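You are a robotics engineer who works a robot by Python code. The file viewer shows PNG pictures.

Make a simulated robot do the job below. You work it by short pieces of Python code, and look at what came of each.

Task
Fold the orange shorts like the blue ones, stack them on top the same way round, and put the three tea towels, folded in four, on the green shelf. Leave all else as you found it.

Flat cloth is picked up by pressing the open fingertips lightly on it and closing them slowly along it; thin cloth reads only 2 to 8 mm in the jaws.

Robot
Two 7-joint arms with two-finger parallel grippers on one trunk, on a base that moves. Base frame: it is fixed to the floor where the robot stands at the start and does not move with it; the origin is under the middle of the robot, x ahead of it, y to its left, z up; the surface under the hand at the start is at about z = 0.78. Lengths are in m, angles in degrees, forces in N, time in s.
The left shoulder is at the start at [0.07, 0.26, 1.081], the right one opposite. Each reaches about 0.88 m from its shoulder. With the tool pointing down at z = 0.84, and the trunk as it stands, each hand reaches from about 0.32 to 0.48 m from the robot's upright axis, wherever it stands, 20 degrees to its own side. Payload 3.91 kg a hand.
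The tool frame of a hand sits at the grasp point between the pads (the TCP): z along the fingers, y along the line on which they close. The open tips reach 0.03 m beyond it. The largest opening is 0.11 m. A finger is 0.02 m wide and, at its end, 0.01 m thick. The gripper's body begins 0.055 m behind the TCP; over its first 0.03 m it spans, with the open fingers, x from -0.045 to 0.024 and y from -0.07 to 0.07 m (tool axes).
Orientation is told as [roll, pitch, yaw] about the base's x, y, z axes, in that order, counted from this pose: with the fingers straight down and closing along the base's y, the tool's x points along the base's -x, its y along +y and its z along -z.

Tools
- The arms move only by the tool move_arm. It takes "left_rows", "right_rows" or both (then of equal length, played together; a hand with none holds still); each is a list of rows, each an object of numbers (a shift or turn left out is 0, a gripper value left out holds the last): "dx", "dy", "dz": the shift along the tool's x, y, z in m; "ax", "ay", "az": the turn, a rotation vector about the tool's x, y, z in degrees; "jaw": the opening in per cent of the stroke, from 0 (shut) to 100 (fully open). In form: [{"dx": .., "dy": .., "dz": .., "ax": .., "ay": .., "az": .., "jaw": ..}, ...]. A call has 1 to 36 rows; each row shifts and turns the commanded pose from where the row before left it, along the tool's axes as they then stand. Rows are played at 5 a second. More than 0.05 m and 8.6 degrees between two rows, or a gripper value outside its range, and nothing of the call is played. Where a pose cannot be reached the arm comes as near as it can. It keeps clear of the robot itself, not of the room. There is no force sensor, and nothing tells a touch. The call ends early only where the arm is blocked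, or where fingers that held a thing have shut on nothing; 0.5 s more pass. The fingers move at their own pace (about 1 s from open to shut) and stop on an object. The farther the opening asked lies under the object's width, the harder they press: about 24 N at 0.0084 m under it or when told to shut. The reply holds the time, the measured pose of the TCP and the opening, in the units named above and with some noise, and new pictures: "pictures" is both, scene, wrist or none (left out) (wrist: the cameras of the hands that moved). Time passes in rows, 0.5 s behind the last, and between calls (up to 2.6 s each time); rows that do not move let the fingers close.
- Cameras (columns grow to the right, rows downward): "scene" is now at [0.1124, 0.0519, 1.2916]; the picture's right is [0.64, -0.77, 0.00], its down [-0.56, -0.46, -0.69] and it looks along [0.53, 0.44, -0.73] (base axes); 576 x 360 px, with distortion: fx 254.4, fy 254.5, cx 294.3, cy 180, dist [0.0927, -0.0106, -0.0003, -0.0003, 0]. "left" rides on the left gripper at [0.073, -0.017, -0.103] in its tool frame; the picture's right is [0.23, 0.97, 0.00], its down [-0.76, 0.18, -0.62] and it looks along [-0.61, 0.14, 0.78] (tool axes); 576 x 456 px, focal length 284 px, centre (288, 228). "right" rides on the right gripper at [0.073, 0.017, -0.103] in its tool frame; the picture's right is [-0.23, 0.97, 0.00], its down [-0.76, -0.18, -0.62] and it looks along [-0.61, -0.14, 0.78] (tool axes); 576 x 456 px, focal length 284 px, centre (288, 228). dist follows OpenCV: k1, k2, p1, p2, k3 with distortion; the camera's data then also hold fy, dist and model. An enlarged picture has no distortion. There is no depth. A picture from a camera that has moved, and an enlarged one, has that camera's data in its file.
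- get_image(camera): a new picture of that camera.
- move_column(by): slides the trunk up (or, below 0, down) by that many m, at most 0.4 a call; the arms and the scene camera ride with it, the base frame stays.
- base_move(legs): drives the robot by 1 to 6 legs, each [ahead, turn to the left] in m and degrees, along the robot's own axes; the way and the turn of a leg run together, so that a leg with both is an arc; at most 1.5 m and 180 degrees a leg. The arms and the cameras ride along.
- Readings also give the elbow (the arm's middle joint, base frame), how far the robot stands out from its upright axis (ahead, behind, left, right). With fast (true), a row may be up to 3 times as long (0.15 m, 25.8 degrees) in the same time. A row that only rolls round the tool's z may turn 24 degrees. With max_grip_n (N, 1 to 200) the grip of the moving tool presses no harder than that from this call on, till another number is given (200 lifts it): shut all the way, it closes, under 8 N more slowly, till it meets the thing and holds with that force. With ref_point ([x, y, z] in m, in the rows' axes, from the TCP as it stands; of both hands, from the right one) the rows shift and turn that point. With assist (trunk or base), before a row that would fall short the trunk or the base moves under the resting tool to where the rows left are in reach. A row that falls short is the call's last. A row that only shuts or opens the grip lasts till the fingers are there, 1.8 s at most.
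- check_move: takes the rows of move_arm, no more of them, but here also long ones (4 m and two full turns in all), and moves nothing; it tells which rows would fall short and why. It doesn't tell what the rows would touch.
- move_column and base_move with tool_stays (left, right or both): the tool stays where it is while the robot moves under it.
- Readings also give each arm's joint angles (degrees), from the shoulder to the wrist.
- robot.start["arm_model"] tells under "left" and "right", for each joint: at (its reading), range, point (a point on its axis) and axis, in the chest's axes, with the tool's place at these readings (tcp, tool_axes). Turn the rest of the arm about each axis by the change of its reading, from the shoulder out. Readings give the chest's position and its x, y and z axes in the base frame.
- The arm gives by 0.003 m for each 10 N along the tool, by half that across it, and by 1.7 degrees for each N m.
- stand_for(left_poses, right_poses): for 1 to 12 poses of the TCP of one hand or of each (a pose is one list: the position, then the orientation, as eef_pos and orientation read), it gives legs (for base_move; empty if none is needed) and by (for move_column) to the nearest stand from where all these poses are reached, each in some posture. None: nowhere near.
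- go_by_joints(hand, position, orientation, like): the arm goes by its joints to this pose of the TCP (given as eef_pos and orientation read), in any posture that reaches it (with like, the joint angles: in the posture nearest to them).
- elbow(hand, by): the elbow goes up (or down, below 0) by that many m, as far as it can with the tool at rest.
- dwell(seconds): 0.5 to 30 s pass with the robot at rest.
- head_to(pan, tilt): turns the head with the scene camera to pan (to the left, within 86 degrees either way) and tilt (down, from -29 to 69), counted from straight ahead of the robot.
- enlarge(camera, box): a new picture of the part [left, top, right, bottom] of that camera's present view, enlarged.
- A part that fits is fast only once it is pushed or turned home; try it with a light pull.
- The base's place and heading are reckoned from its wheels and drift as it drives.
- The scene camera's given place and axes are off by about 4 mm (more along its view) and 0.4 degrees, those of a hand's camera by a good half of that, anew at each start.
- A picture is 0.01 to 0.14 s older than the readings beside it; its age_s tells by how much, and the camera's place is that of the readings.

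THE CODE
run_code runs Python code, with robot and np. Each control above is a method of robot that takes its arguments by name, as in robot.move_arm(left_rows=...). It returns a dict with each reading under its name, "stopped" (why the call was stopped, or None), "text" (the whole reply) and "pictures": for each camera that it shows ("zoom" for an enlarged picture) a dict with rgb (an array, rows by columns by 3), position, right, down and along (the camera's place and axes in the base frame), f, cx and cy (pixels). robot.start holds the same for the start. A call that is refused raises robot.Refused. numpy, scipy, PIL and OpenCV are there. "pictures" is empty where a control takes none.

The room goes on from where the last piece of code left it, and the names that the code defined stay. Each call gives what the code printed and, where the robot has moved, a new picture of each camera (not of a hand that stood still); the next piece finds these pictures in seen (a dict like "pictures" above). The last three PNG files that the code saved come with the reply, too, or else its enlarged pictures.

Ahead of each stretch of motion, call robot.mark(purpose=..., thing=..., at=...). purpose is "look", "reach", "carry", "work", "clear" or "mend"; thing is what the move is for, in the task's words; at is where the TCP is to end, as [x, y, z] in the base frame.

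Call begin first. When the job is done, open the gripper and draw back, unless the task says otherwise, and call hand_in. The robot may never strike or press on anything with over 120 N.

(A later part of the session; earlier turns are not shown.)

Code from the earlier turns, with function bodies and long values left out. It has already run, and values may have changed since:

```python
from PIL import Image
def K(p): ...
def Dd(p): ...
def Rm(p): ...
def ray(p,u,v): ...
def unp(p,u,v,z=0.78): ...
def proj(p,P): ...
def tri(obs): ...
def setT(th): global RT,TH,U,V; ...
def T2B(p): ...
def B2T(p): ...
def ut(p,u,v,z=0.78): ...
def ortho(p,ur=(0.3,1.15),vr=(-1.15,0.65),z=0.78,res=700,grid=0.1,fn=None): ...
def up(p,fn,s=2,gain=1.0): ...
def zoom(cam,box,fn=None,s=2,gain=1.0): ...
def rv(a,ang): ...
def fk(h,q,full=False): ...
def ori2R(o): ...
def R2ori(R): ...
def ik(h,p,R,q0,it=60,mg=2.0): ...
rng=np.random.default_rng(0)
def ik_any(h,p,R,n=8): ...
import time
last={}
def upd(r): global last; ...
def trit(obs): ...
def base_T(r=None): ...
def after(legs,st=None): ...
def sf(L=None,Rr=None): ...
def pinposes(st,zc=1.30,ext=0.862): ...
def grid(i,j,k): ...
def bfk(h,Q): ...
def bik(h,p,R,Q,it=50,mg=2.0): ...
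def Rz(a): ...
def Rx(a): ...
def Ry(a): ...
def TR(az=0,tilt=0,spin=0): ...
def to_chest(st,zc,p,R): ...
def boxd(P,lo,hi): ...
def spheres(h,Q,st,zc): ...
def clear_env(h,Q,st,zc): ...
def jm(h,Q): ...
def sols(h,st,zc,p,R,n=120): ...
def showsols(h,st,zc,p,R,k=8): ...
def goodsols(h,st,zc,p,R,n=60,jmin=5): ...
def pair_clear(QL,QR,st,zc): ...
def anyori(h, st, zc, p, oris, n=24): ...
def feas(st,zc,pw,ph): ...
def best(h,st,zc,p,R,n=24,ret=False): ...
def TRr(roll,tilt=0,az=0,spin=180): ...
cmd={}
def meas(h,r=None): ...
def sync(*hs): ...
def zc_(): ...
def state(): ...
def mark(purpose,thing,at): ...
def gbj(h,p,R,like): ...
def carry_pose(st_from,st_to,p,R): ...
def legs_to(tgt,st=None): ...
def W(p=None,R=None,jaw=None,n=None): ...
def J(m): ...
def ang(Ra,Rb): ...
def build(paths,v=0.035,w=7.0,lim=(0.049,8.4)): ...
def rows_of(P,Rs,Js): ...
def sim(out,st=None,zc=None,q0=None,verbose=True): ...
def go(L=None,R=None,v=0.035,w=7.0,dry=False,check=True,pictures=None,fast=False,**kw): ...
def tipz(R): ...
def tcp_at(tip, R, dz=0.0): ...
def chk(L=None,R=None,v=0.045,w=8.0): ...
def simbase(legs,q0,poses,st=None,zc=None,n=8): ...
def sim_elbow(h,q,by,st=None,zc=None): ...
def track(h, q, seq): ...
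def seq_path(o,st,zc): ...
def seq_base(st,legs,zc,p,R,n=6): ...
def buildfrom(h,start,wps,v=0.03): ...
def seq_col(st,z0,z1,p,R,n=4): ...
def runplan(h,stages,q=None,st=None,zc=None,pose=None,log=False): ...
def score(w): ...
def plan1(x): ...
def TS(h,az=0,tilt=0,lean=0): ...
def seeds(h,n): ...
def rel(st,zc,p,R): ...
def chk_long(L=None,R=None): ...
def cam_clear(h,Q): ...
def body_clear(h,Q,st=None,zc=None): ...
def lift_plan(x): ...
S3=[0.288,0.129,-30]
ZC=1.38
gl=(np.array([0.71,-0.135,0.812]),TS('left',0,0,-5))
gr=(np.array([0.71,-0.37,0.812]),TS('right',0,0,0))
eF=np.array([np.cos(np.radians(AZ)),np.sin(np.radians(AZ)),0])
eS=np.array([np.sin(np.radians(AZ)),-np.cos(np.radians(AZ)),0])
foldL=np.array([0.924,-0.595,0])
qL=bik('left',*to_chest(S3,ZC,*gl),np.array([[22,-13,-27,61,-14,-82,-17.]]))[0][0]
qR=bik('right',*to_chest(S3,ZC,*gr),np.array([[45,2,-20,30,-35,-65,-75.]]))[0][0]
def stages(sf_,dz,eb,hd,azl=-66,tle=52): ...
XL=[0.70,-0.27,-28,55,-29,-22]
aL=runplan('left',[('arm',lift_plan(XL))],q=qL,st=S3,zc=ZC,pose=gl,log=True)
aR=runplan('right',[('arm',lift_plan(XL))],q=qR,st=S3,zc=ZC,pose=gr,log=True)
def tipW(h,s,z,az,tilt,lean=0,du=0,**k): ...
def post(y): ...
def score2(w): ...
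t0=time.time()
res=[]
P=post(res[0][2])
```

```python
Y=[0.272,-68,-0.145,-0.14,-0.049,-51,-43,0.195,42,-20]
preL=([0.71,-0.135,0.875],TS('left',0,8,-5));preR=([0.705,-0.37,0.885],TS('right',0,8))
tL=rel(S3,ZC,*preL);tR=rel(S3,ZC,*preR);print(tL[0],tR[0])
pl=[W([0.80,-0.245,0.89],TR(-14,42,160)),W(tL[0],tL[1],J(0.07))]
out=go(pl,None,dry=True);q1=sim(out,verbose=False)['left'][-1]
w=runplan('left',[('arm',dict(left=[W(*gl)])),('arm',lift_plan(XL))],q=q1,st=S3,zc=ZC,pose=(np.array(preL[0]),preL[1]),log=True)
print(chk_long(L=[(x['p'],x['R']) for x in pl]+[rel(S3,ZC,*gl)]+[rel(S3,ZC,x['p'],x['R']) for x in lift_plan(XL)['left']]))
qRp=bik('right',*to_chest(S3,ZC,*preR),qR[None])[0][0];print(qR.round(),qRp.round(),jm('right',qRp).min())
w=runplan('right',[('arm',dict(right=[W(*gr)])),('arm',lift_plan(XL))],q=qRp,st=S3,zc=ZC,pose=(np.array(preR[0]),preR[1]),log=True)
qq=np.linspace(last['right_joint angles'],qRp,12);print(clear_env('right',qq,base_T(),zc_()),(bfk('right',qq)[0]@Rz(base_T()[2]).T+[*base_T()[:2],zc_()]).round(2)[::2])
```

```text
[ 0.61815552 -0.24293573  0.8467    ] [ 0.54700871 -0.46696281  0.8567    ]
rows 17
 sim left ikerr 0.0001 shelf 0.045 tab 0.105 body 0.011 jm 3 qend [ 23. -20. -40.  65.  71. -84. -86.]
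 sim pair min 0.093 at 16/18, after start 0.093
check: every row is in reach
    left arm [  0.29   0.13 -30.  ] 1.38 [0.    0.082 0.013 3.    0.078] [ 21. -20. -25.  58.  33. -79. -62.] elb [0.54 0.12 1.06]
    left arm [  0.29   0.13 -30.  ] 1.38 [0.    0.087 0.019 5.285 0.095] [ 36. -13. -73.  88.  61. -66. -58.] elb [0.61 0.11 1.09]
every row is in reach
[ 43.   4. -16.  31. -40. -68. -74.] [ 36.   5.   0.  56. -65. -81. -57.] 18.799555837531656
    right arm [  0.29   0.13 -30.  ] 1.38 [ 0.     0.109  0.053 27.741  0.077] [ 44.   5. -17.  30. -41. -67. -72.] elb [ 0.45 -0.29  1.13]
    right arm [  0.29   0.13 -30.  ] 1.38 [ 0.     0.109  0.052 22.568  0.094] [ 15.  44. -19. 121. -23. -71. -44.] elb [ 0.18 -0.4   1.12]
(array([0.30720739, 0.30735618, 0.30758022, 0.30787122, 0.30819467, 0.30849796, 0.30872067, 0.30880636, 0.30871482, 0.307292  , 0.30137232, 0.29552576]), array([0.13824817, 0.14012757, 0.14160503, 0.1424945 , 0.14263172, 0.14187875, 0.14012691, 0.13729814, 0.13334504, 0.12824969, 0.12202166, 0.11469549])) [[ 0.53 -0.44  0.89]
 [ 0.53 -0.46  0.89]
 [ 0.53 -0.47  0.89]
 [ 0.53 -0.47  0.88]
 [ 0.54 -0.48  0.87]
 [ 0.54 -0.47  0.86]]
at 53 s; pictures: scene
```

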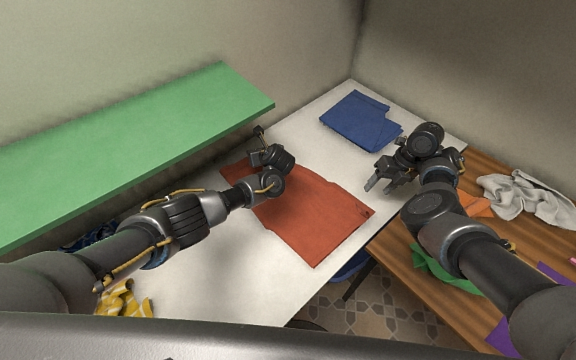

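```python
mark('reach','orange shorts',preL[0])
go(pl,None,v=0.045,w=8.2)
mark('reach','orange shorts',preR[0])
gbj('right',tR[0],tR[1],qRp)
upd(robot.move_column(by=ZC-zc_()))
upd(robot.base_move(legs=[[0,float(S3[2]-base_T()[2])]]));sync();state()
za=zoom('scene',[230,110,440,290],'z1.png',2,1.1)
ortho(za,ur=(0.44,1.08),vr=(-0.52,0.1),z=0.79,res=1400,grid=0.05,fn='o1.png')
```

```text
t 64.8 base [  0.29    0.134 -30.2  ] zc 1.380 head [4.9, 55.0]
  left [ 0.7104 -0.1384  0.8754] dir [ 0.14 -0.09 -0.99] y [0.99 0.02 0.14] open 0.0703 q [ 32.  -9. -34.  64. -70. -84.  46.] elb [0.63 0.14 1.08] shelf 0.028 err [0. 0. 0.]
  right [ 0.7038 -0.3719  0.8849] dir [ 0.14 -0.   -0.99] y [-0.99  0.   -0.14] open 0.0604 q [ 37.   6.  -1.  56. -66. -80. -56.] elb [ 0.42 -0.29  1.1 ] shelf 0.112 err [0. 0. 0.]
at 65 s; pictures: scene, right, left, z1.png, o1.png
```

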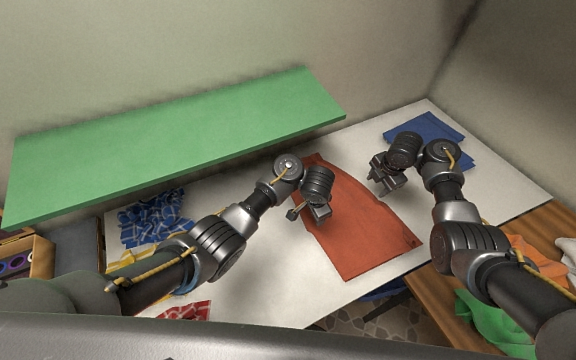

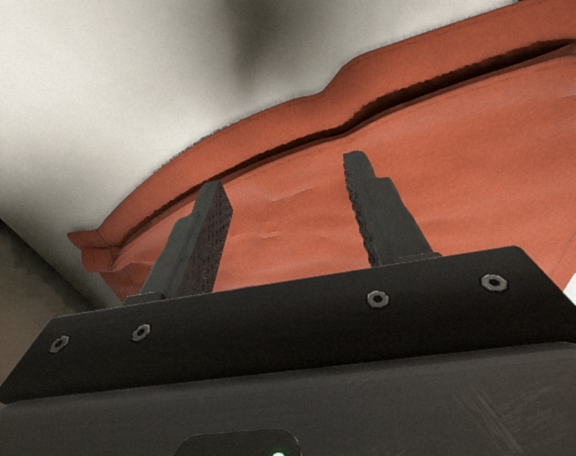

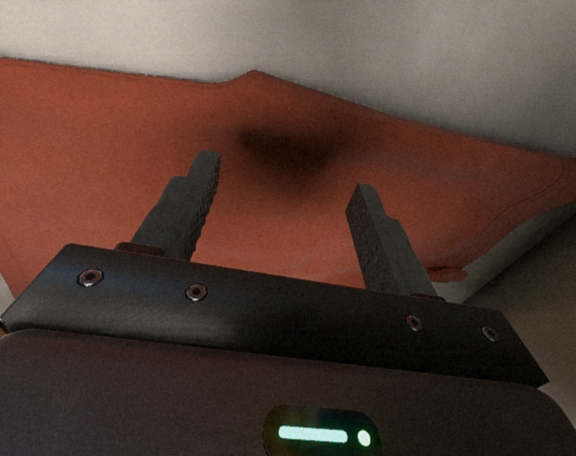

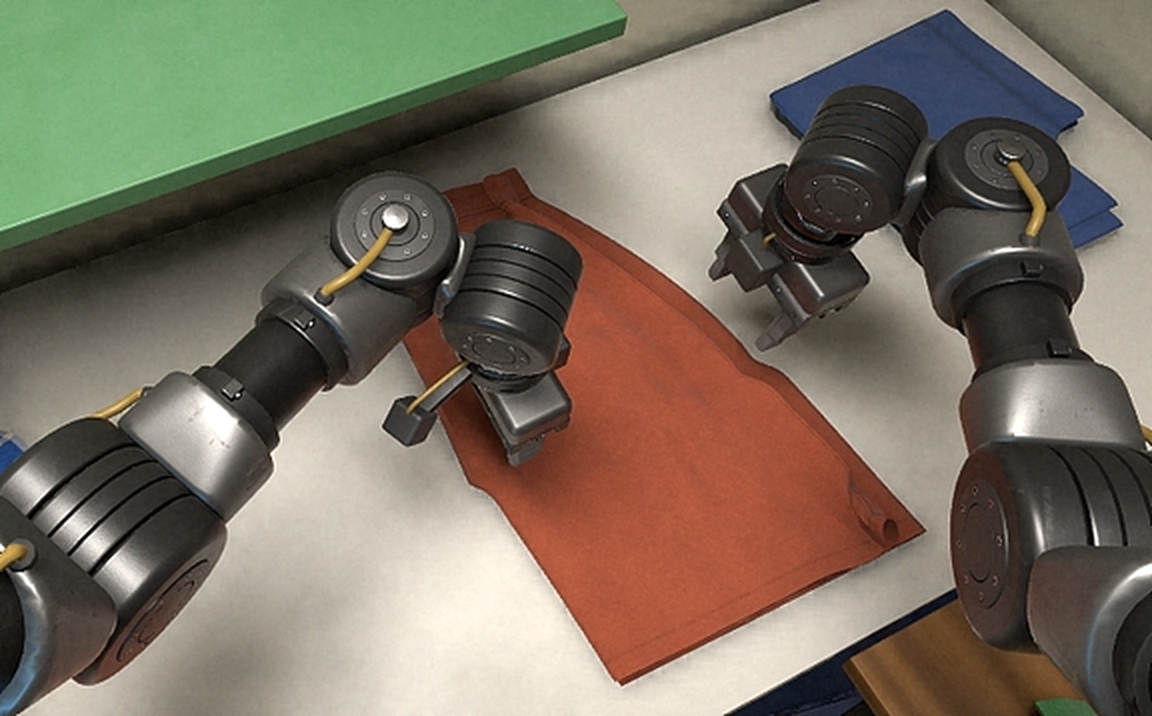

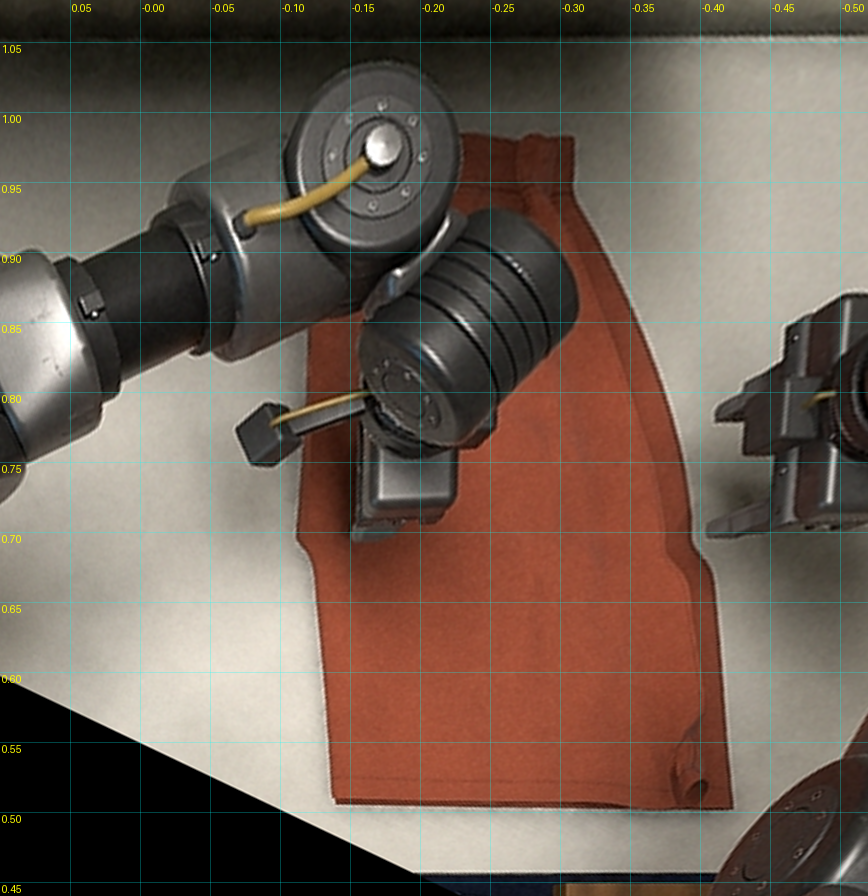

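```python
a=ortho(seen['left'],ur=(0.6,0.82),vr=(-0.22,-0.04),z=0.792,res=2500,grid=0.02);b=ortho(seen['right'],ur=(0.6,0.82),vr=(-0.46,-0.28),z=0.789,res=2500,grid=0.02)
Image.fromarray(np.hstack([np.array(a),np.array(b)])).save('o1.png')
print(trit([(seen['left'],252,69),(za,469/2,483/2)]),trit([(seen['right'],318,93),(za,745/2,357/2)]),trit([(seen['right'],345,134),(za,739/2,370/2)]))
RL=TS('left',0,0,-4);RR=TS('right',0,0,4)
gL=np.array([0.71,-0.133,0.8125]);gR=np.array([0.71,-0.367,0.8125])
pl=[W(gL+[0,0,0.02],RL),W(gL,n=3)];pr=[W(gR+[0,0,0.02],RR,J(0.07)),W(gR,n=3)]
o=go(pl,pr,dry=True)
```

```text
(array([ 0.6923, -0.1075,  0.7968]), [[np.float64(-0.1), np.float64(5.3)], [np.float64(-1.3), np.float64(1.0)]]) (array([ 0.6952, -0.3934,  0.7831]), [[np.float64(-5.7), np.float64(3.7)], [np.float64(1.9), np.float64(1.7)]]) (array([ 0.68  , -0.3701,  0.8015]), [[np.float64(-5.6), np.float64(3.3)], [np.float64(1.8), np.float64(1.6)]])
rows 5
 sim left ikerr 0.0001 shelf 0.027 tab 0.078 body 0.029 jm 14 qend [ 36.  -8. -41.  48. -57. -67.  34.]
 sim right ikerr 0.0003 shelf 0.110 tab 0.078 body 0.053 jm 18 qend [ 46.   4. -13.  24. -42. -65. -75.]
 sim pair min 0.146 at 0/6, after start 0.156
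check: every row is in reach
at 65 s; pictures: scene, o1.png
```

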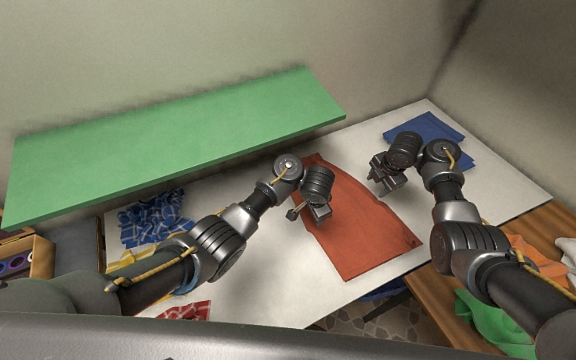

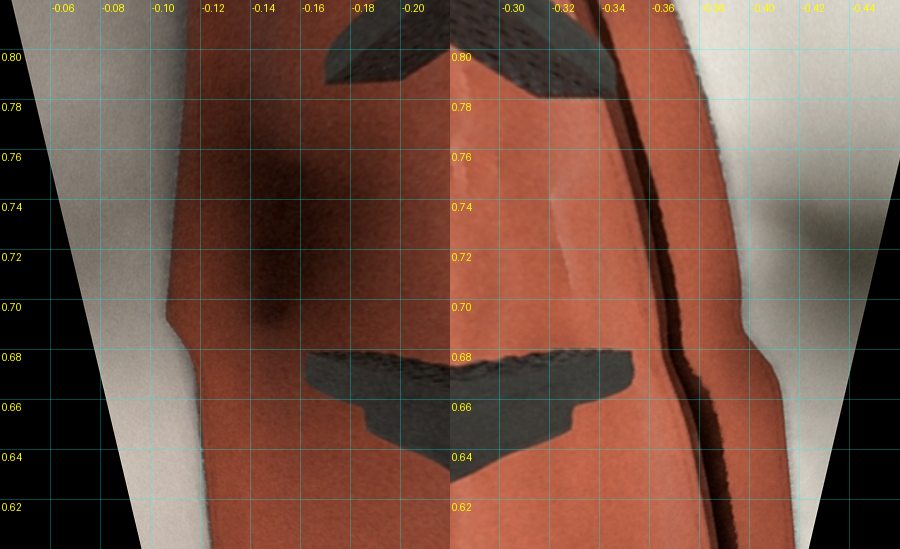

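```python
gL=np.array([0.71,-0.131,0.8115]);gR=np.array([0.71,-0.361,0.8115])
mark('reach','orange shorts',gL)
go([W(gL+[0,0,0.02],RL),W(gL,n=3)],[W(gR+[0,0,0.02],RR,J(0.07)),W(gR,n=3)]);state()
mark('work','orange shorts',gL)
go([W(jaw=J(0.016),n=8),W(jaw=0,n=1)],[W(jaw=J(0.016),n=8),W(jaw=0,n=1)]);state()
za=zoom('right',[170,90,410,290],'z1.png',1.5,1.1);zb=zoom('left',[170,90,410,290],'z2.png',1.5,1.3)
```

```text
t 66.1 base [  0.29    0.134 -30.2  ] zc 1.381 head [4.9, 55.0]
  left [ 0.7092 -0.1315  0.8142] dir [ 0.01 -0.08 -1.  ] y [ 1.   -0.    0.01] open 0.0703 q [ 35.  -7. -40.  50. -57. -68.  34.] elb [0.65 0.15 1.09] shelf 0.040 err [-0.8 -0.5  2.7]
  right [ 0.709  -0.3617  0.8145] dir [-0.01  0.07 -1.  ] y [-1.    0.    0.01] open 0.0695 q [ 46.   4. -14.  24. -42. -66. -74.] elb [ 0.46 -0.29  1.14] shelf 0.113 err [-1.  -0.7  3. ]
t 70.5 base [  0.29    0.134 -30.2  ] zc 1.380 head [4.9, 55.0]
  left [ 0.7093 -0.1319  0.8148] dir [ 0.   -0.08 -1.  ] y [ 1.   -0.    0.01] open 0.0084 q [ 35.  -7. -40.  50. -57. -68.  35.] elb [0.65 0.15 1.09] shelf 0.040 err [-0.7 -0.9  3.3]
  right [ 0.7099 -0.3618  0.8144] dir [-0.    0.06 -1.  ] y [-1.  0.  0.] open 0.0127 q [ 46.   4. -14.  25. -42. -66. -74.] elb [ 0.46 -0.29  1.14] shelf 0.113 err [-0.1 -0.8  2.9]
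at 71 s; pictures: scene, right, left, z1.png, z2.png
```

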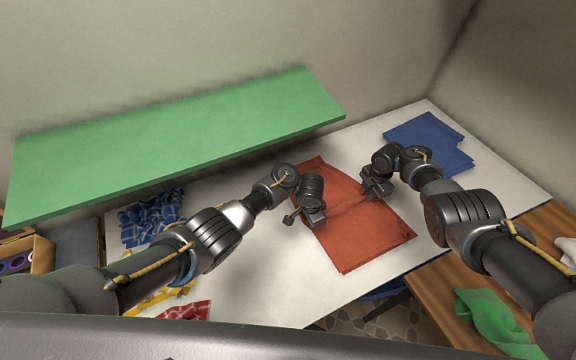

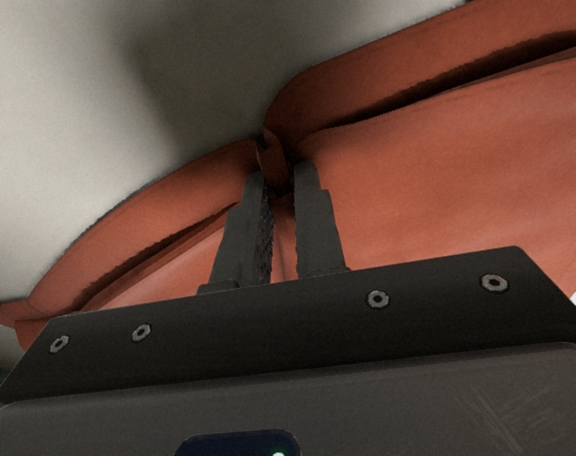

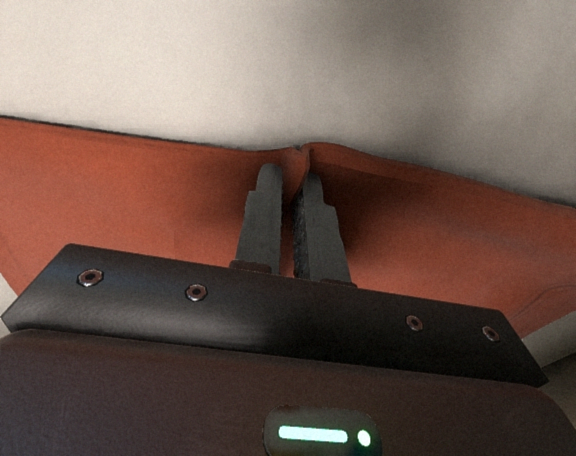

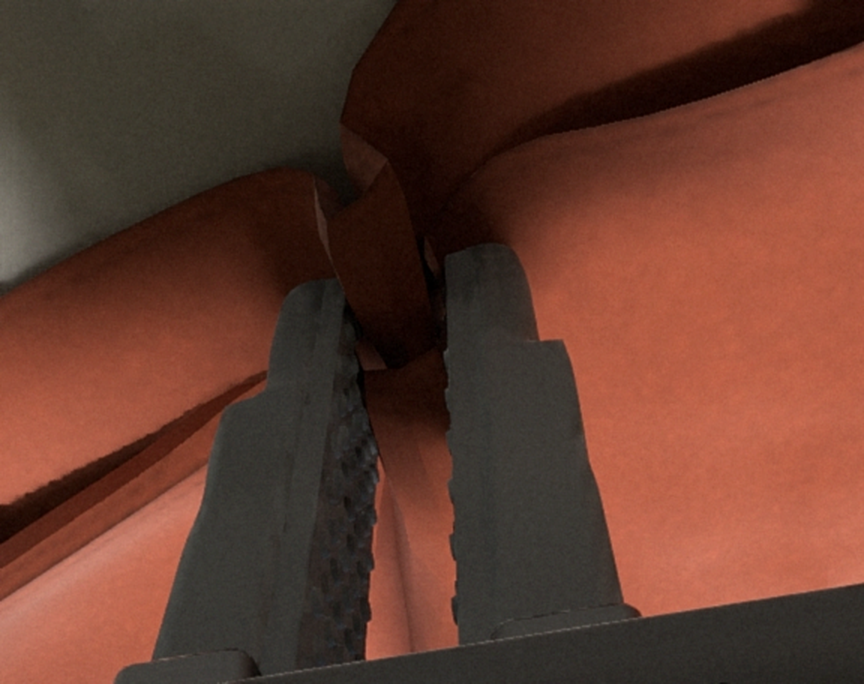

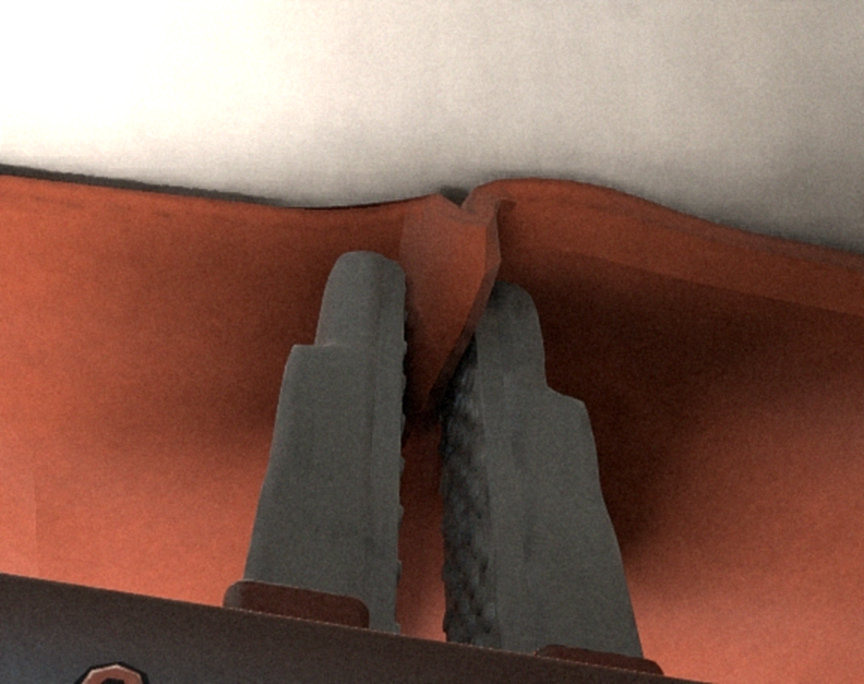

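```python
SP=0.229
def lift_plan(x):
    uL,vL,az,tl,ll,lr=x
    a=[np.array([0.706,-0.136,0.88]),np.array([0.703+(uL-0.703)*0.4,-0.136+(vL+0.136)*0.3,0.99]),np.array([uL,vL,1.09])]
    f=[0.0,0.35,1.0];tt=[14,14+(tl-14)*0.55,tl];L=[];Rr=[]
    for p,k,t_,m in zip(a,f,tt,(0.5,1,1)):
        dd=np.array([np.sin(np.radians(az*k)),-np.cos(np.radians(az*k)),0])*SP
        Ra=TS('left',az*k,t_,ll*m);Rb=TS('right',az*k,t_,lr*m)
        L.append(W(p,Ra));Rr.append(W(p+dd+0.012*(Ra[:,2]-Rb[:,2]),Rb))
    return dict(left=L,right=Rr)
lp=lift_plan(XL);o=go(lp['left'],lp['right'],v=0.03,dry=True)
w=runplan('left',[('arm',lp)],log=True)[0];assert w[1]>0.015
mark('carry','orange shorts',lp['left'][-1]['p'])
go(lp['left'],lp['right'],v=0.03);state()
za=zoom('scene',[230,110,440,290],'z1.png',2,1.1)
```

```text
rows 13
 sim left ikerr 0.0002 shelf 0.022 tab 0.077 body 0.033 jm 15 qend [ 64.  -4. -89.  91. -31. -79.  56.]
 sim right ikerr 0.0003 shelf 0.108 tab 0.077 body 0.052 jm 23 qend [ 16.  45. -21. 121. -24. -71. -42.]
 sim pair min 0.126 at 11/14, after start 0.126
check: every row is in reach
    left arm [  0.29   0.13 -30.2 ] 1.38 [ 0.     0.023  0.036 18.018  0.095] [ 64.  -4. -89.  91. -30. -79.  56.] elb [0.75 0.11 1.22]
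t 74.8 base [  0.29    0.134 -30.2  ] zc 1.380 head [4.9, 55.0]
  left [ 0.6998 -0.2705  1.09  ] dir [ 0.59 -0.63 -0.5 ] y [0.69 0.08 0.71] open 0.0076 q [ 64.  -3. -88.  92. -32. -79.  57.] elb [0.75 0.1  1.22] shelf 0.057 err [-0.2 -0.5  0. ]
  right [ 0.5921 -0.473   1.0899] dir [ 0.62 -0.57 -0.53] y [-0.65  0.   -0.76] open 0.0122 q [ 15.  44. -20. 121. -24. -71. -44.] elb [ 0.18 -0.4   1.12] shelf 0.245 err [-0.1 -0.1 -0.5]
at 75 s; pictures: scene, right, left, z1.png
```

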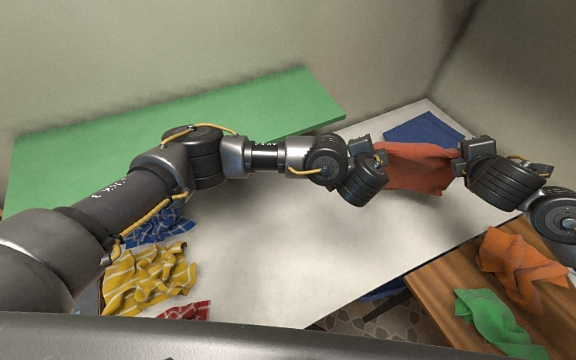

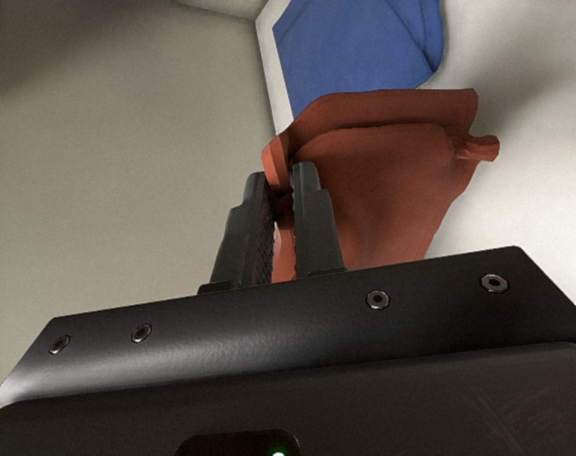

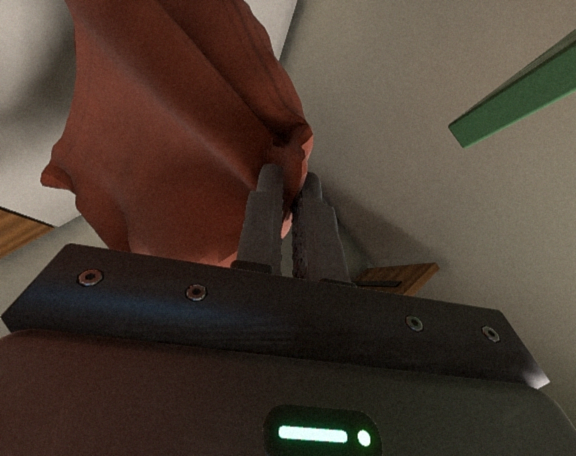

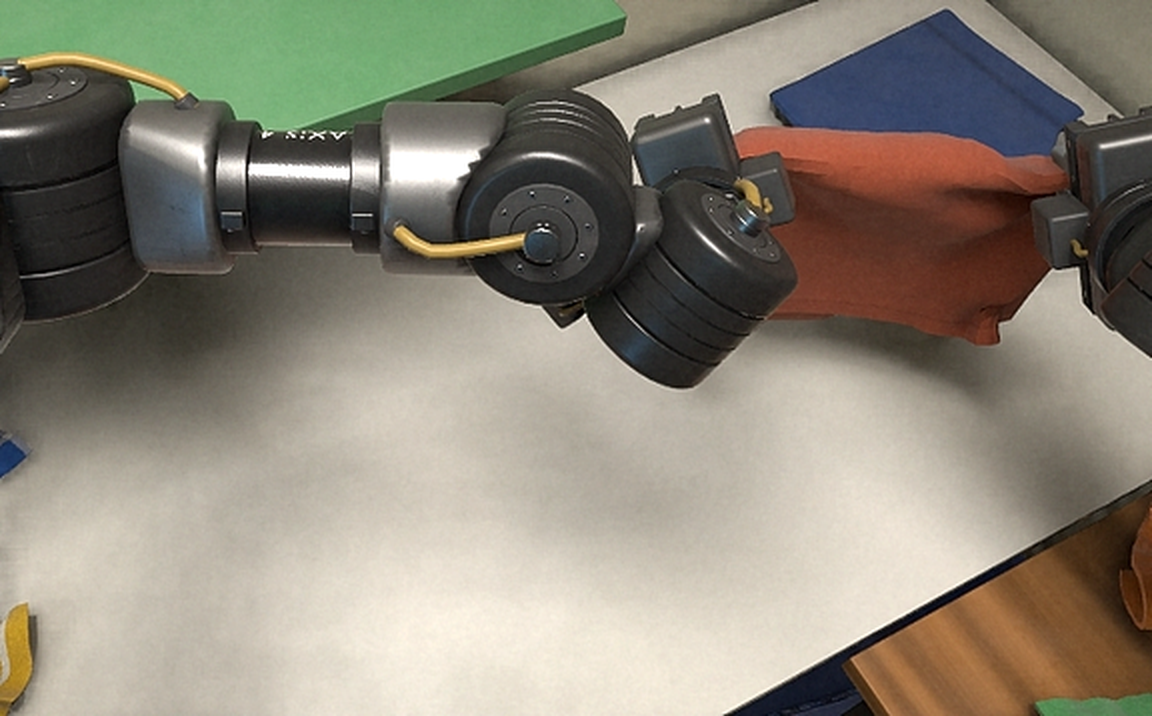

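```python
def tipW(h,s,z,az,tilt,lean=0,du=0,**k):
    R=TS(h,az,tilt,lean);tip=foldL+eF*s+(eS*SP if h=='right' else 0)+[du,0,z];return W(tip-R[:,2]*0.028,R,**k)
LG=[[-0.115,0],[0,-40],[0.25,0],[0,2]];print(after(LG))
def post(dz=-0.18,azl=-51,azr=-43,sf_=0.195):
    pre=dict(left=[tipW('left',-0.049,1.11,azl,60,-20,-0.14)],right=[tipW('right',-0.049,1.11,-55,62,0,-0.14)])
    mid=dict(left=[tipW('left',0.09,1.085,azl,72,-15)],right=[tipW('right',0.09,1.085,azr,72)])
    far=dict(left=[tipW('left',sf_,1.08,azl,78)],right=[tipW('right',sf_,1.08,azr,78)])
    lay=dict(left=[tipW('left',0.16,0.98,azl,68),tipW('left',0.09,0.89,azl,58),tipW('left',0.025,0.82,azl,44)],right=[tipW('right',0.16,0.98,azr,72),tipW('right',0.09,0.89,azr,65),tipW('right',0.025,0.82,azr,56)])
    return [('col',0.04),('ride',LG),('arm',pre),('elbow','left',-0.2),('col',dz),('arm',mid),('arm',far),('arm',lay)]
P=post()
def runplan2(h,P,**k):
    # first stage is a trunk lift with the hands riding along
    return runplan(h,P[1:],zc=zc_()+P[0][1],pose=(cmd[h]['p']+[0,0,P[0][1]],cmd[h]['R']),**k)
for h in('left','right'):runplan2(h,P,log=True)
```

```text
[  0.276  -0.044 -68.2  ]
    left ride [  0.28  -0.04 -68.2 ] 1.42 [ 0.     0.103  0.048 19.273  0.275] [ 65.  -4. -89.  91. -32. -79.  57.] elb [ 0.62 -0.35  1.26]
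    left arm [  0.28  -0.04 -68.2 ] 1.42 [ 0.     0.086  0.045 24.18   0.126] [  84.   44. -118.  111.  -10.  -67.   54.] elb [ 0.88 -0.19  1.38]
    left elbow [  0.28  -0.04 -68.2 ] 1.42 [ 0.    -0.004  0.049 33.031  0.18 ] [ 33.  41. -52. 111.  10. -67. -11.] elb [ 0.82 -0.1   1.18]
    left col [  0.28  -0.04 -68.2 ] 1.24 [ 0.    -0.053  0.042 16.65   0.117] [ 37.  -6.  16. 121. -44. -95. -38.] elb [ 0.61 -0.26  0.96]
    left arm [  0.28  -0.04 -68.2 ] 1.24 [ 0.    -0.048  0.044 26.657  0.122] [ 56.  32. -42.  78.  -7. -53. -17.] elb [ 0.82 -0.21  1.08]
    left arm [  0.28  -0.04 -68.2 ] 1.24 [ 0.    -0.052  0.053 32.972  0.121] [ 72.  15. -60.  35.   7. -34. -29.] elb [ 0.74 -0.32  1.14]
    left arm [  0.28  -0.04 -68.2 ] 1.24 [ 0.    -0.008  0.053 33.621  0.053] [ 48.  28. -42.  59. -24. -49. -18.] elb [ 0.79 -0.2   1.03]
    right ride [  0.28  -0.04 -68.2 ] 1.42 [ 0.     0.268  0.052 22.801  0.241] [ 15.  44. -20. 121. -23. -71. -43.] elb [-0.14 -0.39  1.16]
    right arm [  0.28  -0.04 -68.2 ] 1.42 [ 0.     0.339  0.033 20.52   0.256] [ 63.   9. -99. 103.  14. -83. -11.] elb [ 0.16 -0.53  1.24]
    right col [  0.28  -0.04 -68.2 ] 1.24 [ 0.     0.339  0.02  14.668  0.201] [  56.    1.  -62.  114.    7. -100.  -41.] elb [ 0.2  -0.5   1.04]
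    right arm [  0.28  -0.04 -68.2 ] 1.24 [ 0.     0.327  0.032 12.928  0.194] [ 59. -10. -51.  66.  -1. -49. -50.] elb [ 0.26 -0.47  1.07]
    right arm [  0.28  -0.04 -68.2 ] 1.24 [0.    0.358 0.053 7.72  0.132] [ 69. -15. -47.  30.  -1. -19. -50.] elb [ 0.3  -0.48  1.13]
    right arm [  0.28  -0.04 -68.2 ] 1.24 [0.    0.322 0.03  6.181 0.03 ] [ 45. -17. -57.  43.   6. -36. -54.] elb [ 0.28 -0.4   1.  ]
at 75 s; pictures: none, as the robot has not moved
```

```python
mark('carry','orange shorts',[0.45,-0.62,1.13])
upd(robot.move_column(by=0.038))
upd(robot.base_move(legs=LG));sync();state()
sc4=robot.get_image(camera='scene')['pictures']['scene'];up(sc4,'z1.png')
ortho(sc4,ur=(0.2,1.1),vr=(-0.98,-0.1),z=0.78,res=900,grid=0.05,fn='o1.png')
```

```text
t 81.8 base [  0.274  -0.043 -68.6  ] zc 1.418 head [4.9, 55.0]
  left [ 0.3485 -0.6138  1.1274] dir [ 0.08 -0.86 -0.5 ] y [ 0.6  -0.36  0.72] open 0.0074 q [ 64.  -3. -89.  92. -32. -79.  57.] elb [ 0.62 -0.35  1.26] shelf 0.190 err [0. 0. 0.]
  right [ 0.1392 -0.7068  1.1276] dir [ 0.14 -0.83 -0.53] y [-0.51  0.4  -0.76] open 0.012 q [ 15.  43. -20. 121. -23. -71. -44.] elb [-0.14 -0.39  1.15] shelf 0.707 err [0. 0. 0.]
at 82 s; pictures: scene, right, left, z1.png, o1.png
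```

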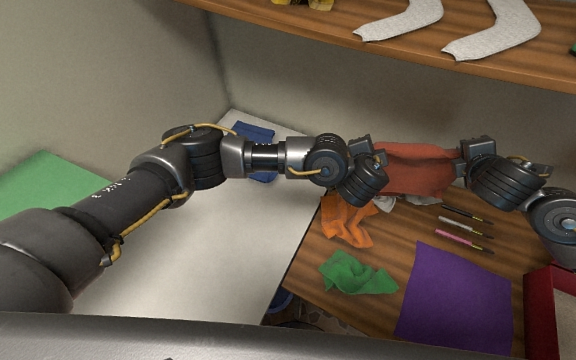

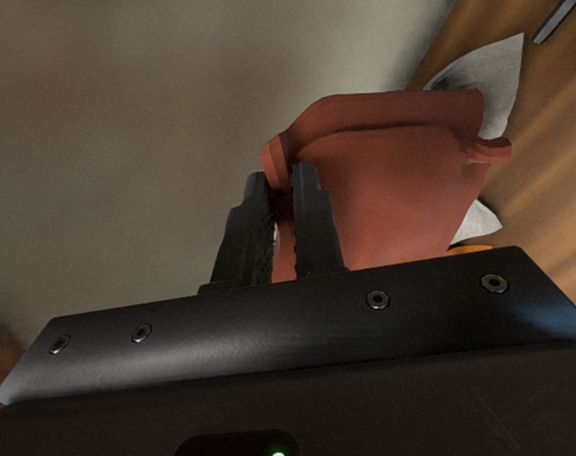

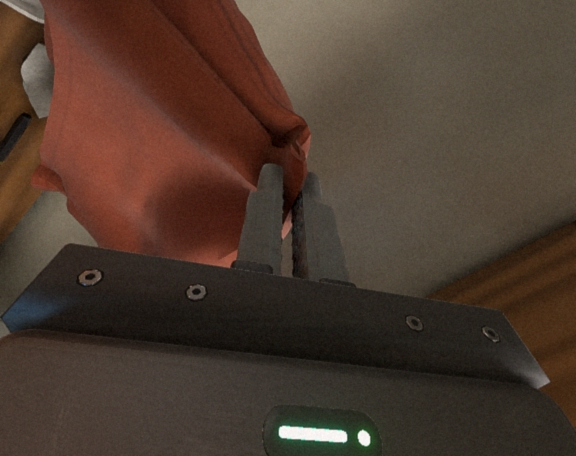

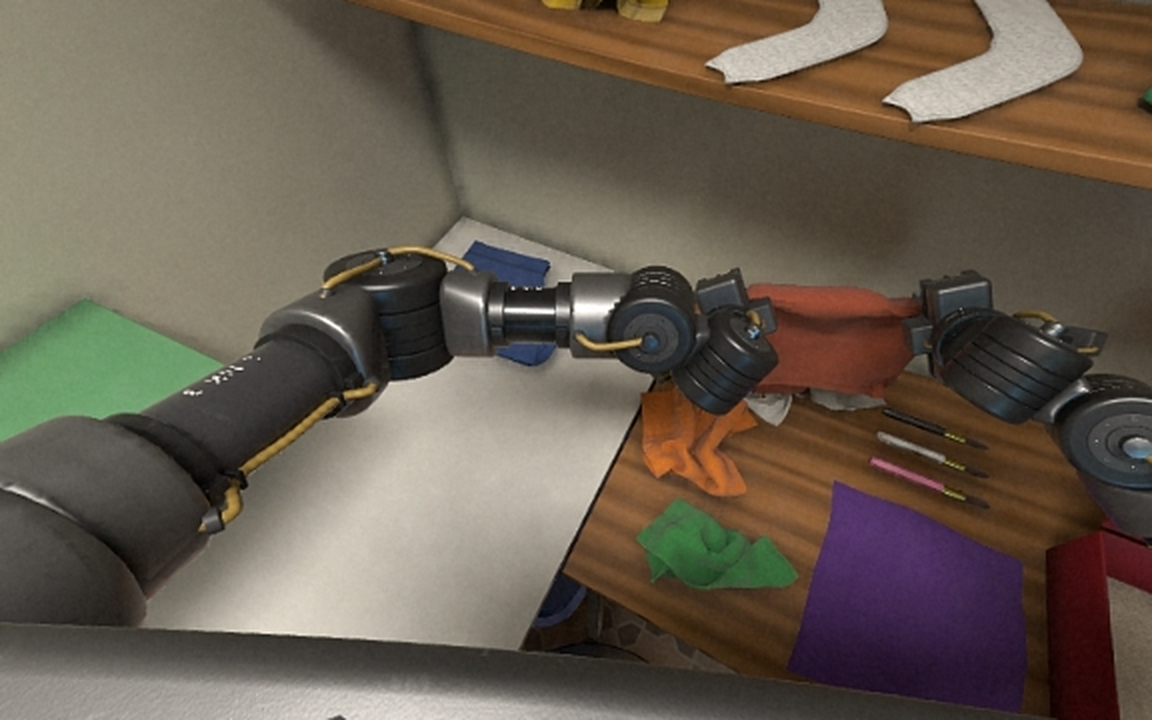

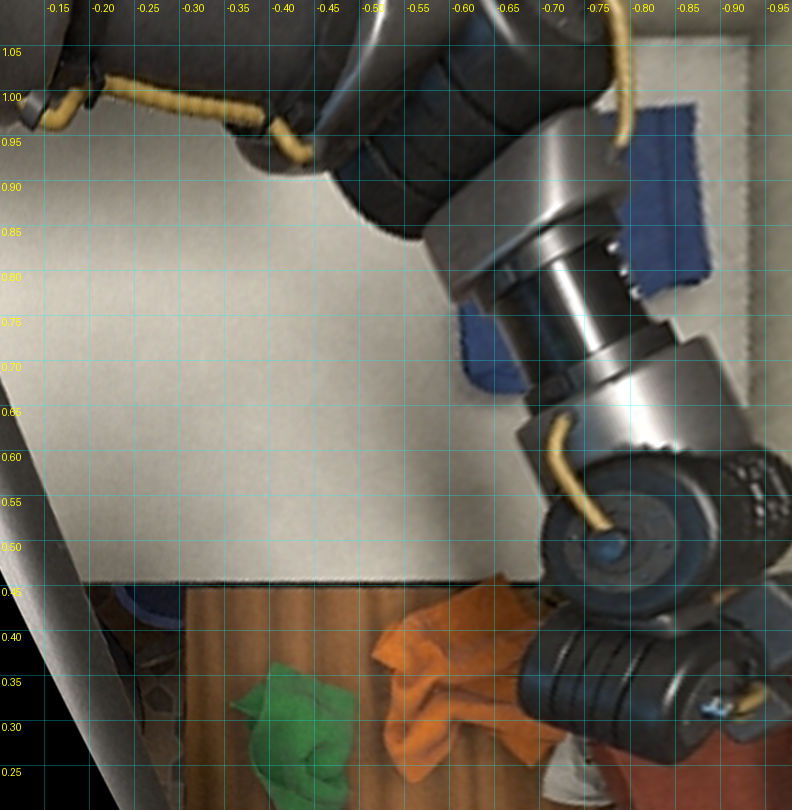

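```python
print('wood shelf edge',[ut(sc4,456,56,z) for z in(1.3,1.35,1.4,1.45)])
def sim_elbow_path(h,q,by,step=0.02):
    L=[np.array(q,float)]
    for k in range(int(abs(by)/step)):
        q2=sim_elbow(h,L[-1],np.sign(by)*step)
        if np.abs(q2-L[-1]).max()<0.2:break
        L.append(q2)
    return np.array(L)
st=base_T();zc=zc_()
def rest(dz,azl=-51,azr=-43,sf_=0.195,ll=-15):
    mid=dict(left=[tipW('left',0.09,1.085,azl,72,ll)],right=[tipW('right',0.09,1.085,azr,72)])
    far=dict(left=[tipW('left',sf_,1.08,azl,78)],right=[tipW('right',sf_,1.08,azr,78)])
    lay=dict(left=[tipW('left',0.16,0.98,azl,68),tipW('left',0.09,0.89,azl,58),tipW('left',0.025,0.82,azl,44)],right=[tipW('right',0.16,0.98,azr,72),tipW('right',0.09,0.89,azr,65),tipW('right',0.025,0.82,azr,56)])
    return [('col',dz),('arm',mid),('arm',far),('arm',lay)]
for s0,du,az,tl,ll in((0.0,-0.2,-60,62,-10),(0.03,-0.24,-65,65,0),(0.05,-0.18,-60,68,-10),(0.0,-0.27,-65,60,0),(0.06,-0.22,-70,70,0)):
    pre=dict(left=[tipW('left',s0,1.11,az,tl,ll,du)],right=[tipW('right',s0,1.11,-60,62,0,du)])
    w,q,_,_,pose=runplan('left',[('arm',pre)]);E=sim_elbow_path('left',q,-0.4);cs,_=clear_env('left',E,st,zc)
    print((s0,du,az,tl,ll),w.round(3),q.round(),'-> elbow',E[-1].round(),'drop %.2f'%(bfk('left',E[-1:])[2][0,3,2]-bfk('left',E[:1])[2][0,3,2]),'shelf %.3f'%cs.min())
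    runplan('left',rest(-0.18),q=E[-1],pose=pose,log=True)
    print('   right',runplan('right',[('arm',pre)]+rest(-0.18))[0].round(3))
```

```text
wood shelf edge [array([ 0.2576, -0.7993,  1.3   ]), array([ 0.2681, -0.698 ,  1.35  ]), array([ 0.2785, -0.5966,  1.4   ]), array([ 0.289 , -0.4953,  1.45  ])]
(0.0, -0.2, -60, 62, -10) [ 0.     0.102  0.045 24.098  0.161] [  82.   36. -112.  105.  -19.  -68.   48.] -> elbow [ 19.  -0. -15. 105.  28. -60. -91.] drop -0.29 shelf -0.010
    left col [  0.27  -0.04 -68.6 ] 1.24 [ 0.    -0.004  0.029 10.102  0.182] [ 56.  24. -59. 113.  74. -96. -90.] elb [ 0.78 -0.25  1.06]
    left arm [  0.27  -0.04 -68.6 ] 1.24 [0.    0.077 0.042 7.752 0.124] [  51.   -9.   24.   77.   16.  -48. -108.] elb [ 0.61 -0.32  1.02]
    left arm [  0.27  -0.04 -68.6 ] 1.24 [ 0.     0.117  0.053 15.116  0.121] [  67.   -4.   15.   33.   18.  -16. -108.] elb [ 0.65 -0.35  1.12]
    left arm [  0.27  -0.04 -68.6 ] 1.24 [ 0.     0.116  0.053 18.188  0.053] [  41.   -3.   20.   59.   22.  -50. -116.] elb [ 0.63 -0.27  0.97]
   right [0.    0.322 0.02  3.    0.03 ]
(0.03, -0.24, -65, 65, 0) [ 0.     0.123  0.045 23.685  0.201] [  84.   26. -116.  100.  -25.  -70.   48.] -> elbow [  21.   -3.  -23.  100.   37.  -54. -105.] drop -0.29 shelf 0.010
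    left col [  0.27  -0.04 -68.6 ] 1.24 [0.016 0.171 0.03  3.    0.16 ] [  43.  -20.  -10.  108.   81.  -66. -169.] elb [ 0.51 -0.31  1.  ]
    left arm [  0.27  -0.04 -68.6 ] 1.24 [0.    0.139 0.034 4.135 0.124] [  53.  -12.   29.   77.   16.  -47. -114.] elb [ 0.6  -0.33  1.03]
    left arm [  0.27  -0.04 -68.6 ] 1.24 [ 0.     0.123  0.053 12.538  0.121] [  67.   -6.   21.   33.   18.  -14. -114.] elb [ 0.65 -0.36  1.12]
    left arm [  0.27  -0.04 -68.6 ] 1.24 [ 0.     0.122  0.053 16.007  0.053] [  43.   -6.   25.   59.   25.  -48. -122.] elb [ 0.62 -0.28  0.98]
   right [0.    0.322 0.024 3.    0.03 ]
(0.05, -0.18, -60, 68, -10) [ 0.     0.138  0.048 18.14   0.194] [  89.   27. -129.   94.   -7.  -63.   52.] -> elbow [ 23.   0. -14.  93.  21. -48. -83.] drop -0.31 shelf 0.003
    left col [  0.27  -0.04 -68.6 ] 1.24 [ 0.     0.126  0.05  23.133  0.139] [ 43.   6. -26. 104.  47. -76. -97.] elb [ 0.66 -0.26  0.98]
    left arm [  0.27  -0.04 -68.6 ] 1.24 [ 0.     0.098  0.053 20.944  0.124] [ 47.  -0.  10.  78.  13. -50. -90.] elb [ 0.65 -0.29  1.01]
    left arm [  0.27  -0.04 -68.6 ] 1.24 [ 0.     0.097  0.053 23.129  0.121] [ 66.   0.  -2.  33.  19. -21. -91.] elb [ 0.67 -0.35  1.11]
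    left arm [  0.27  -0.04 -68.6 ] 1.24 [ 0.     0.094  0.053 23.302  0.053] [ 38.   4.   7.  60.  13. -54. -95.] elb [ 0.66 -0.24  0.96]
   right [0.    0.322 0.026 3.971 0.03 ]
(0.0, -0.27, -65, 60, 0) [ 0.     0.079  0.038 23.903  0.199] [ 67.  29. -86. 106. -47. -77.  43.] -> elbow [  21.   -5.  -28.  105.   56.  -60. -120.] drop -0.21 shelf 0.014
    left col [  0.27  -0.04 -68.6 ] 1.24 [0.046 0.192 0.015 3.    0.138] [  38.  -20.  -16.  112.   81.  -63. -163.] elb [ 0.5  -0.29  0.98]
    left arm [  0.27  -0.04 -68.6 ] 1.24 [0.028 0.142 0.027 3.    0.124] [  53.  -13.   31.   77.   17.  -46. -117.] elb [ 0.59 -0.33  1.04]
    left arm [  0.27  -0.04 -68.6 ] 1.24 [ 0.     0.126  0.053 11.489  0.121] [  68.   -6.   24.   33.   18.  -14. -116.] elb [ 0.65 -0.36  1.12]
    left arm [  0.27  -0.04 -68.6 ] 1.24 [ 0.     0.125  0.053 15.123  0.053] [  44.   -7.   27.   59.   26.  -48. -125.] elb [ 0.62 -0.28  0.98]
   right [0.001 0.322 0.013 3.    0.03 ]
(0.06, -0.22, -70, 70, 0) [0.    0.154 0.048 5.878 0.228] [  94.   19. -141.   94.   -1.  -63.   48.] -> elbow [ 22.  -1. -15.  94.  15. -46. -92.] drop -0.34 shelf 0.005
    left col [  0.27  -0.04 -68.6 ] 1.24 [ 0.     0.152  0.047 21.857  0.123] [  39.    2.  -22.  106.   31.  -74. -101.] elb [ 0.64 -0.26  0.96]
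    left arm [  0.27  -0.04 -68.6 ] 1.24 [ 0.     0.1    0.053 20.097  0.122] [ 48.  -1.  11.  77.  13. -50. -91.] elb [ 0.65 -0.29  1.01]
    left arm [  0.27  -0.04 -68.6 ] 1.24 [ 0.     0.099  0.053 22.876  0.121] [ 66.  -0.  -1.  33.  19. -20. -92.] elb [ 0.67 -0.35  1.11]
    left arm [  0.27  -0.04 -68.6 ] 1.24 [ 0.     0.096  0.053 23.043  0.053] [ 38.   3.   8.  60.  14. -54. -96.] elb [ 0.66 -0.24  0.96]
   right [0.    0.322 0.025 3.303 0.03 ]
at 82 s; pictures: none, as the robot has not moved
```

```python
E=sim_elbow_path('left',last['left_joint angles'],-0.4);print('now',E[-1].round(),clear_env('left',E,st,zc)[0].min())
for s0,du,az,tl,ll in((0.10,-0.25,-72,70,0),(0.10,-0.32,-78,68,0),(0.13,-0.25,-70,70,0),(0.08,-0.36,-80,66,0),(0.13,-0.33,-78,70,0)):
    pre=dict(left=[tipW('left',s0,1.12,az,tl,ll,du)],right=[tipW('right',s0,1.12,-65,66,0,du)])
    w,q,_,_,pose=runplan('left',[('arm',pre)]);E=sim_elbow_path('left',q,-0.4);cs,_=clear_env('left',E,st,zc)
    print((s0,du,az,tl,ll),w.round(3),q.round(),'-> elbow',E[-1].round(),'drop %.2f'%(bfk('left',E[-1:])[2][0,3,2]-bfk('left',E[:1])[2][0,3,2]),'shelf %.3f'%cs.min())
    runplan('left',rest(-0.18),q=E[-1],pose=pose,log=True)
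    print('   right',runplan('right',[('arm',pre)]+rest(-0.18))[0].round(3))
```

```text
now [ 27. -19. -61.  87.  62. -58. -74.] 0.16392386804943568
(0.1, -0.25, -72, 70, 0) [ 0.     0.166  0.048 13.973  0.242] [  91.   17. -133.   88.   -5.  -58.   44.] -> elbow [ 27.  -4. -17.  87.  16. -44. -93.] drop -0.31 shelf 0.028
    left col [  0.27  -0.04 -68.6 ] 1.24 [ 0.     0.164  0.04  18.759  0.142] [  43.   -3.  -22.   98.   29.  -71. -100.] elb [ 0.61 -0.28  0.98]
    left arm [  0.27  -0.04 -68.6 ] 1.24 [ 0.     0.098  0.053 19.501  0.124] [ 47.  -0.  10.  78.  13. -50. -89.] elb [ 0.65 -0.29  1.  ]
    left arm [  0.27  -0.04 -68.6 ] 1.24 [ 0.     0.097  0.053 23.189  0.121] [ 66.   0.  -2.  33.  19. -21. -91.] elb [ 0.67 -0.35  1.11]
    left arm [  0.27  -0.04 -68.6 ] 1.24 [ 0.     0.094  0.053 23.364  0.053] [ 38.   4.   7.  60.  13. -54. -95.] elb [ 0.66 -0.24  0.96]
   right [0.    0.322 0.024 3.    0.03 ]
(0.1, -0.32, -78, 68, 0) [ 0.     0.173  0.048 17.572  0.262] [  91.   14. -129.   90.   -7.  -58.   42.] -> elbow [ 26.  -5. -23.  90.  16. -48. -92.] drop -0.31 shelf 0.039
    left col [  0.27  -0.04 -68.6 ] 1.24 [ 0.     0.174  0.036 17.171  0.144] [ 43.  -5. -28. 101.  29. -75. -98.] elb [ 0.6  -0.29  0.98]
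    left arm [  0.27  -0.04 -68.6 ] 1.24 [ 0.     0.097  0.05  18.392  0.124] [ 47.  -0.  10.  78.  13. -50. -89.] elb [ 0.65 -0.29  1.  ]
    left arm [  0.27  -0.04 -68.6 ] 1.24 [ 0.     0.096  0.053 23.247  0.121] [ 66.   0.  -2.  33.  19. -21. -91.] elb [ 0.67 -0.35  1.11]
    left arm [  0.27  -0.04 -68.6 ] 1.24 [ 0.     0.094  0.053 23.423  0.053] [ 38.   4.   7.  60.  13. -54. -95.] elb [ 0.66 -0.24  0.96]
   right [0.    0.322 0.024 3.    0.03 ]
(0.13, -0.25, -70, 70, 0) [ 0.     0.17   0.048 19.574  0.248] [  88.   15. -127.   79.   -9.  -55.   43.] -> elbow [ 32.  -4. -20.  79.  19. -42. -90.] drop -0.27 shelf 0.046
    left col [  0.27  -0.04 -68.6 ] 1.24 [ 0.     0.161  0.042 18.617  0.16 ] [ 46.  -4. -23.  90.  29. -67. -98.] elb [ 0.61 -0.3   1.  ]
    left arm [  0.27  -0.04 -68.6 ] 1.24 [ 0.     0.093  0.053 19.701  0.124] [ 47.   1.   8.  78.  12. -51. -86.] elb [ 0.66 -0.29  1.  ]
    left arm [  0.27  -0.04 -68.6 ] 1.24 [ 0.     0.091  0.053 23.894  0.121] [ 65.   1.  -5.  33.  19. -21. -88.] elb [ 0.67 -0.34  1.11]
    left arm [  0.27  -0.04 -68.6 ] 1.24 [ 0.     0.091  0.053 24.088  0.053] [ 38.   5.   5.  60.  12. -55. -92.] elb [ 0.67 -0.24  0.96]
   right [0.    0.322 0.025 3.377 0.03 ]
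(0.08, -0.36, -80, 66, 0) [ 0.     0.172  0.048 23.149  0.266] [  89.   13. -124.   95.  -14.  -62.   43.] -> elbow [ 23.  -8. -27.  95.  22. -53. -97.] drop -0.31 shelf 0.043
    left col [  0.27  -0.04 -68.6 ] 1.24 [ 0.     0.166  0.03  15.101  0.154] [  46.   -3.  -40.  104.   48.  -81. -106.] elb [ 0.61 -0.3   0.99]
    left arm [  0.27  -0.04 -68.6 ] 1.24 [ 0.     0.111  0.043 14.322  0.124] [ 49.  -4.  16.  77.  14. -49. -97.] elb [ 0.63 -0.3   1.01]
    left arm [  0.27  -0.04 -68.6 ] 1.24 [ 0.     0.106  0.053 19.961  0.121] [ 66.  -2.   5.  33.  19. -19. -98.] elb [ 0.66 -0.35  1.11]
    left arm [  0.27  -0.04 -68.6 ] 1.24 [ 0.     0.104  0.053 21.415  0.053] [  39.    1.   12.   60.   17.  -53. -104.] elb [ 0.65 -0.25  0.97]
   right [0.    0.322 0.024 3.    0.03 ]
(0.13, -0.33, -78, 70, 0) [ 0.     0.182  0.049 16.189  0.253] [  90.   10. -131.   83.   -6.  -55.   43.] -> elbow [ 29.  -7. -24.  82.  16. -43. -90.] drop -0.29 shelf 0.058
    left col [  0.27  -0.04 -68.6 ] 1.24 [ 0.     0.185  0.034 15.298  0.151] [ 44.  -8. -26.  94.  26. -68. -97.] elb [ 0.58 -0.3   0.99]
    left arm [  0.27  -0.04 -68.6 ] 1.24 [ 0.     0.092  0.048 16.468  0.124] [ 47.   1.   7.  78.  12. -51. -86.] elb [ 0.66 -0.28  1.  ]
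    left arm [  0.27  -0.04 -68.6 ] 1.24 [ 0.     0.09   0.053 24.013  0.121] [ 65.   1.  -5.  33.  19. -22. -88.] elb [ 0.68 -0.34  1.11]
    left arm [  0.27  -0.04 -68.6 ] 1.24 [ 0.     0.09   0.053 24.21   0.053] [ 38.   5.   5.  60.  11. -55. -91.] elb [ 0.67 -0.24  0.96]
   right [0.    0.322 0.028 4.422 0.03 ]
at 82 s; pictures: none, as the robot has not moved
```

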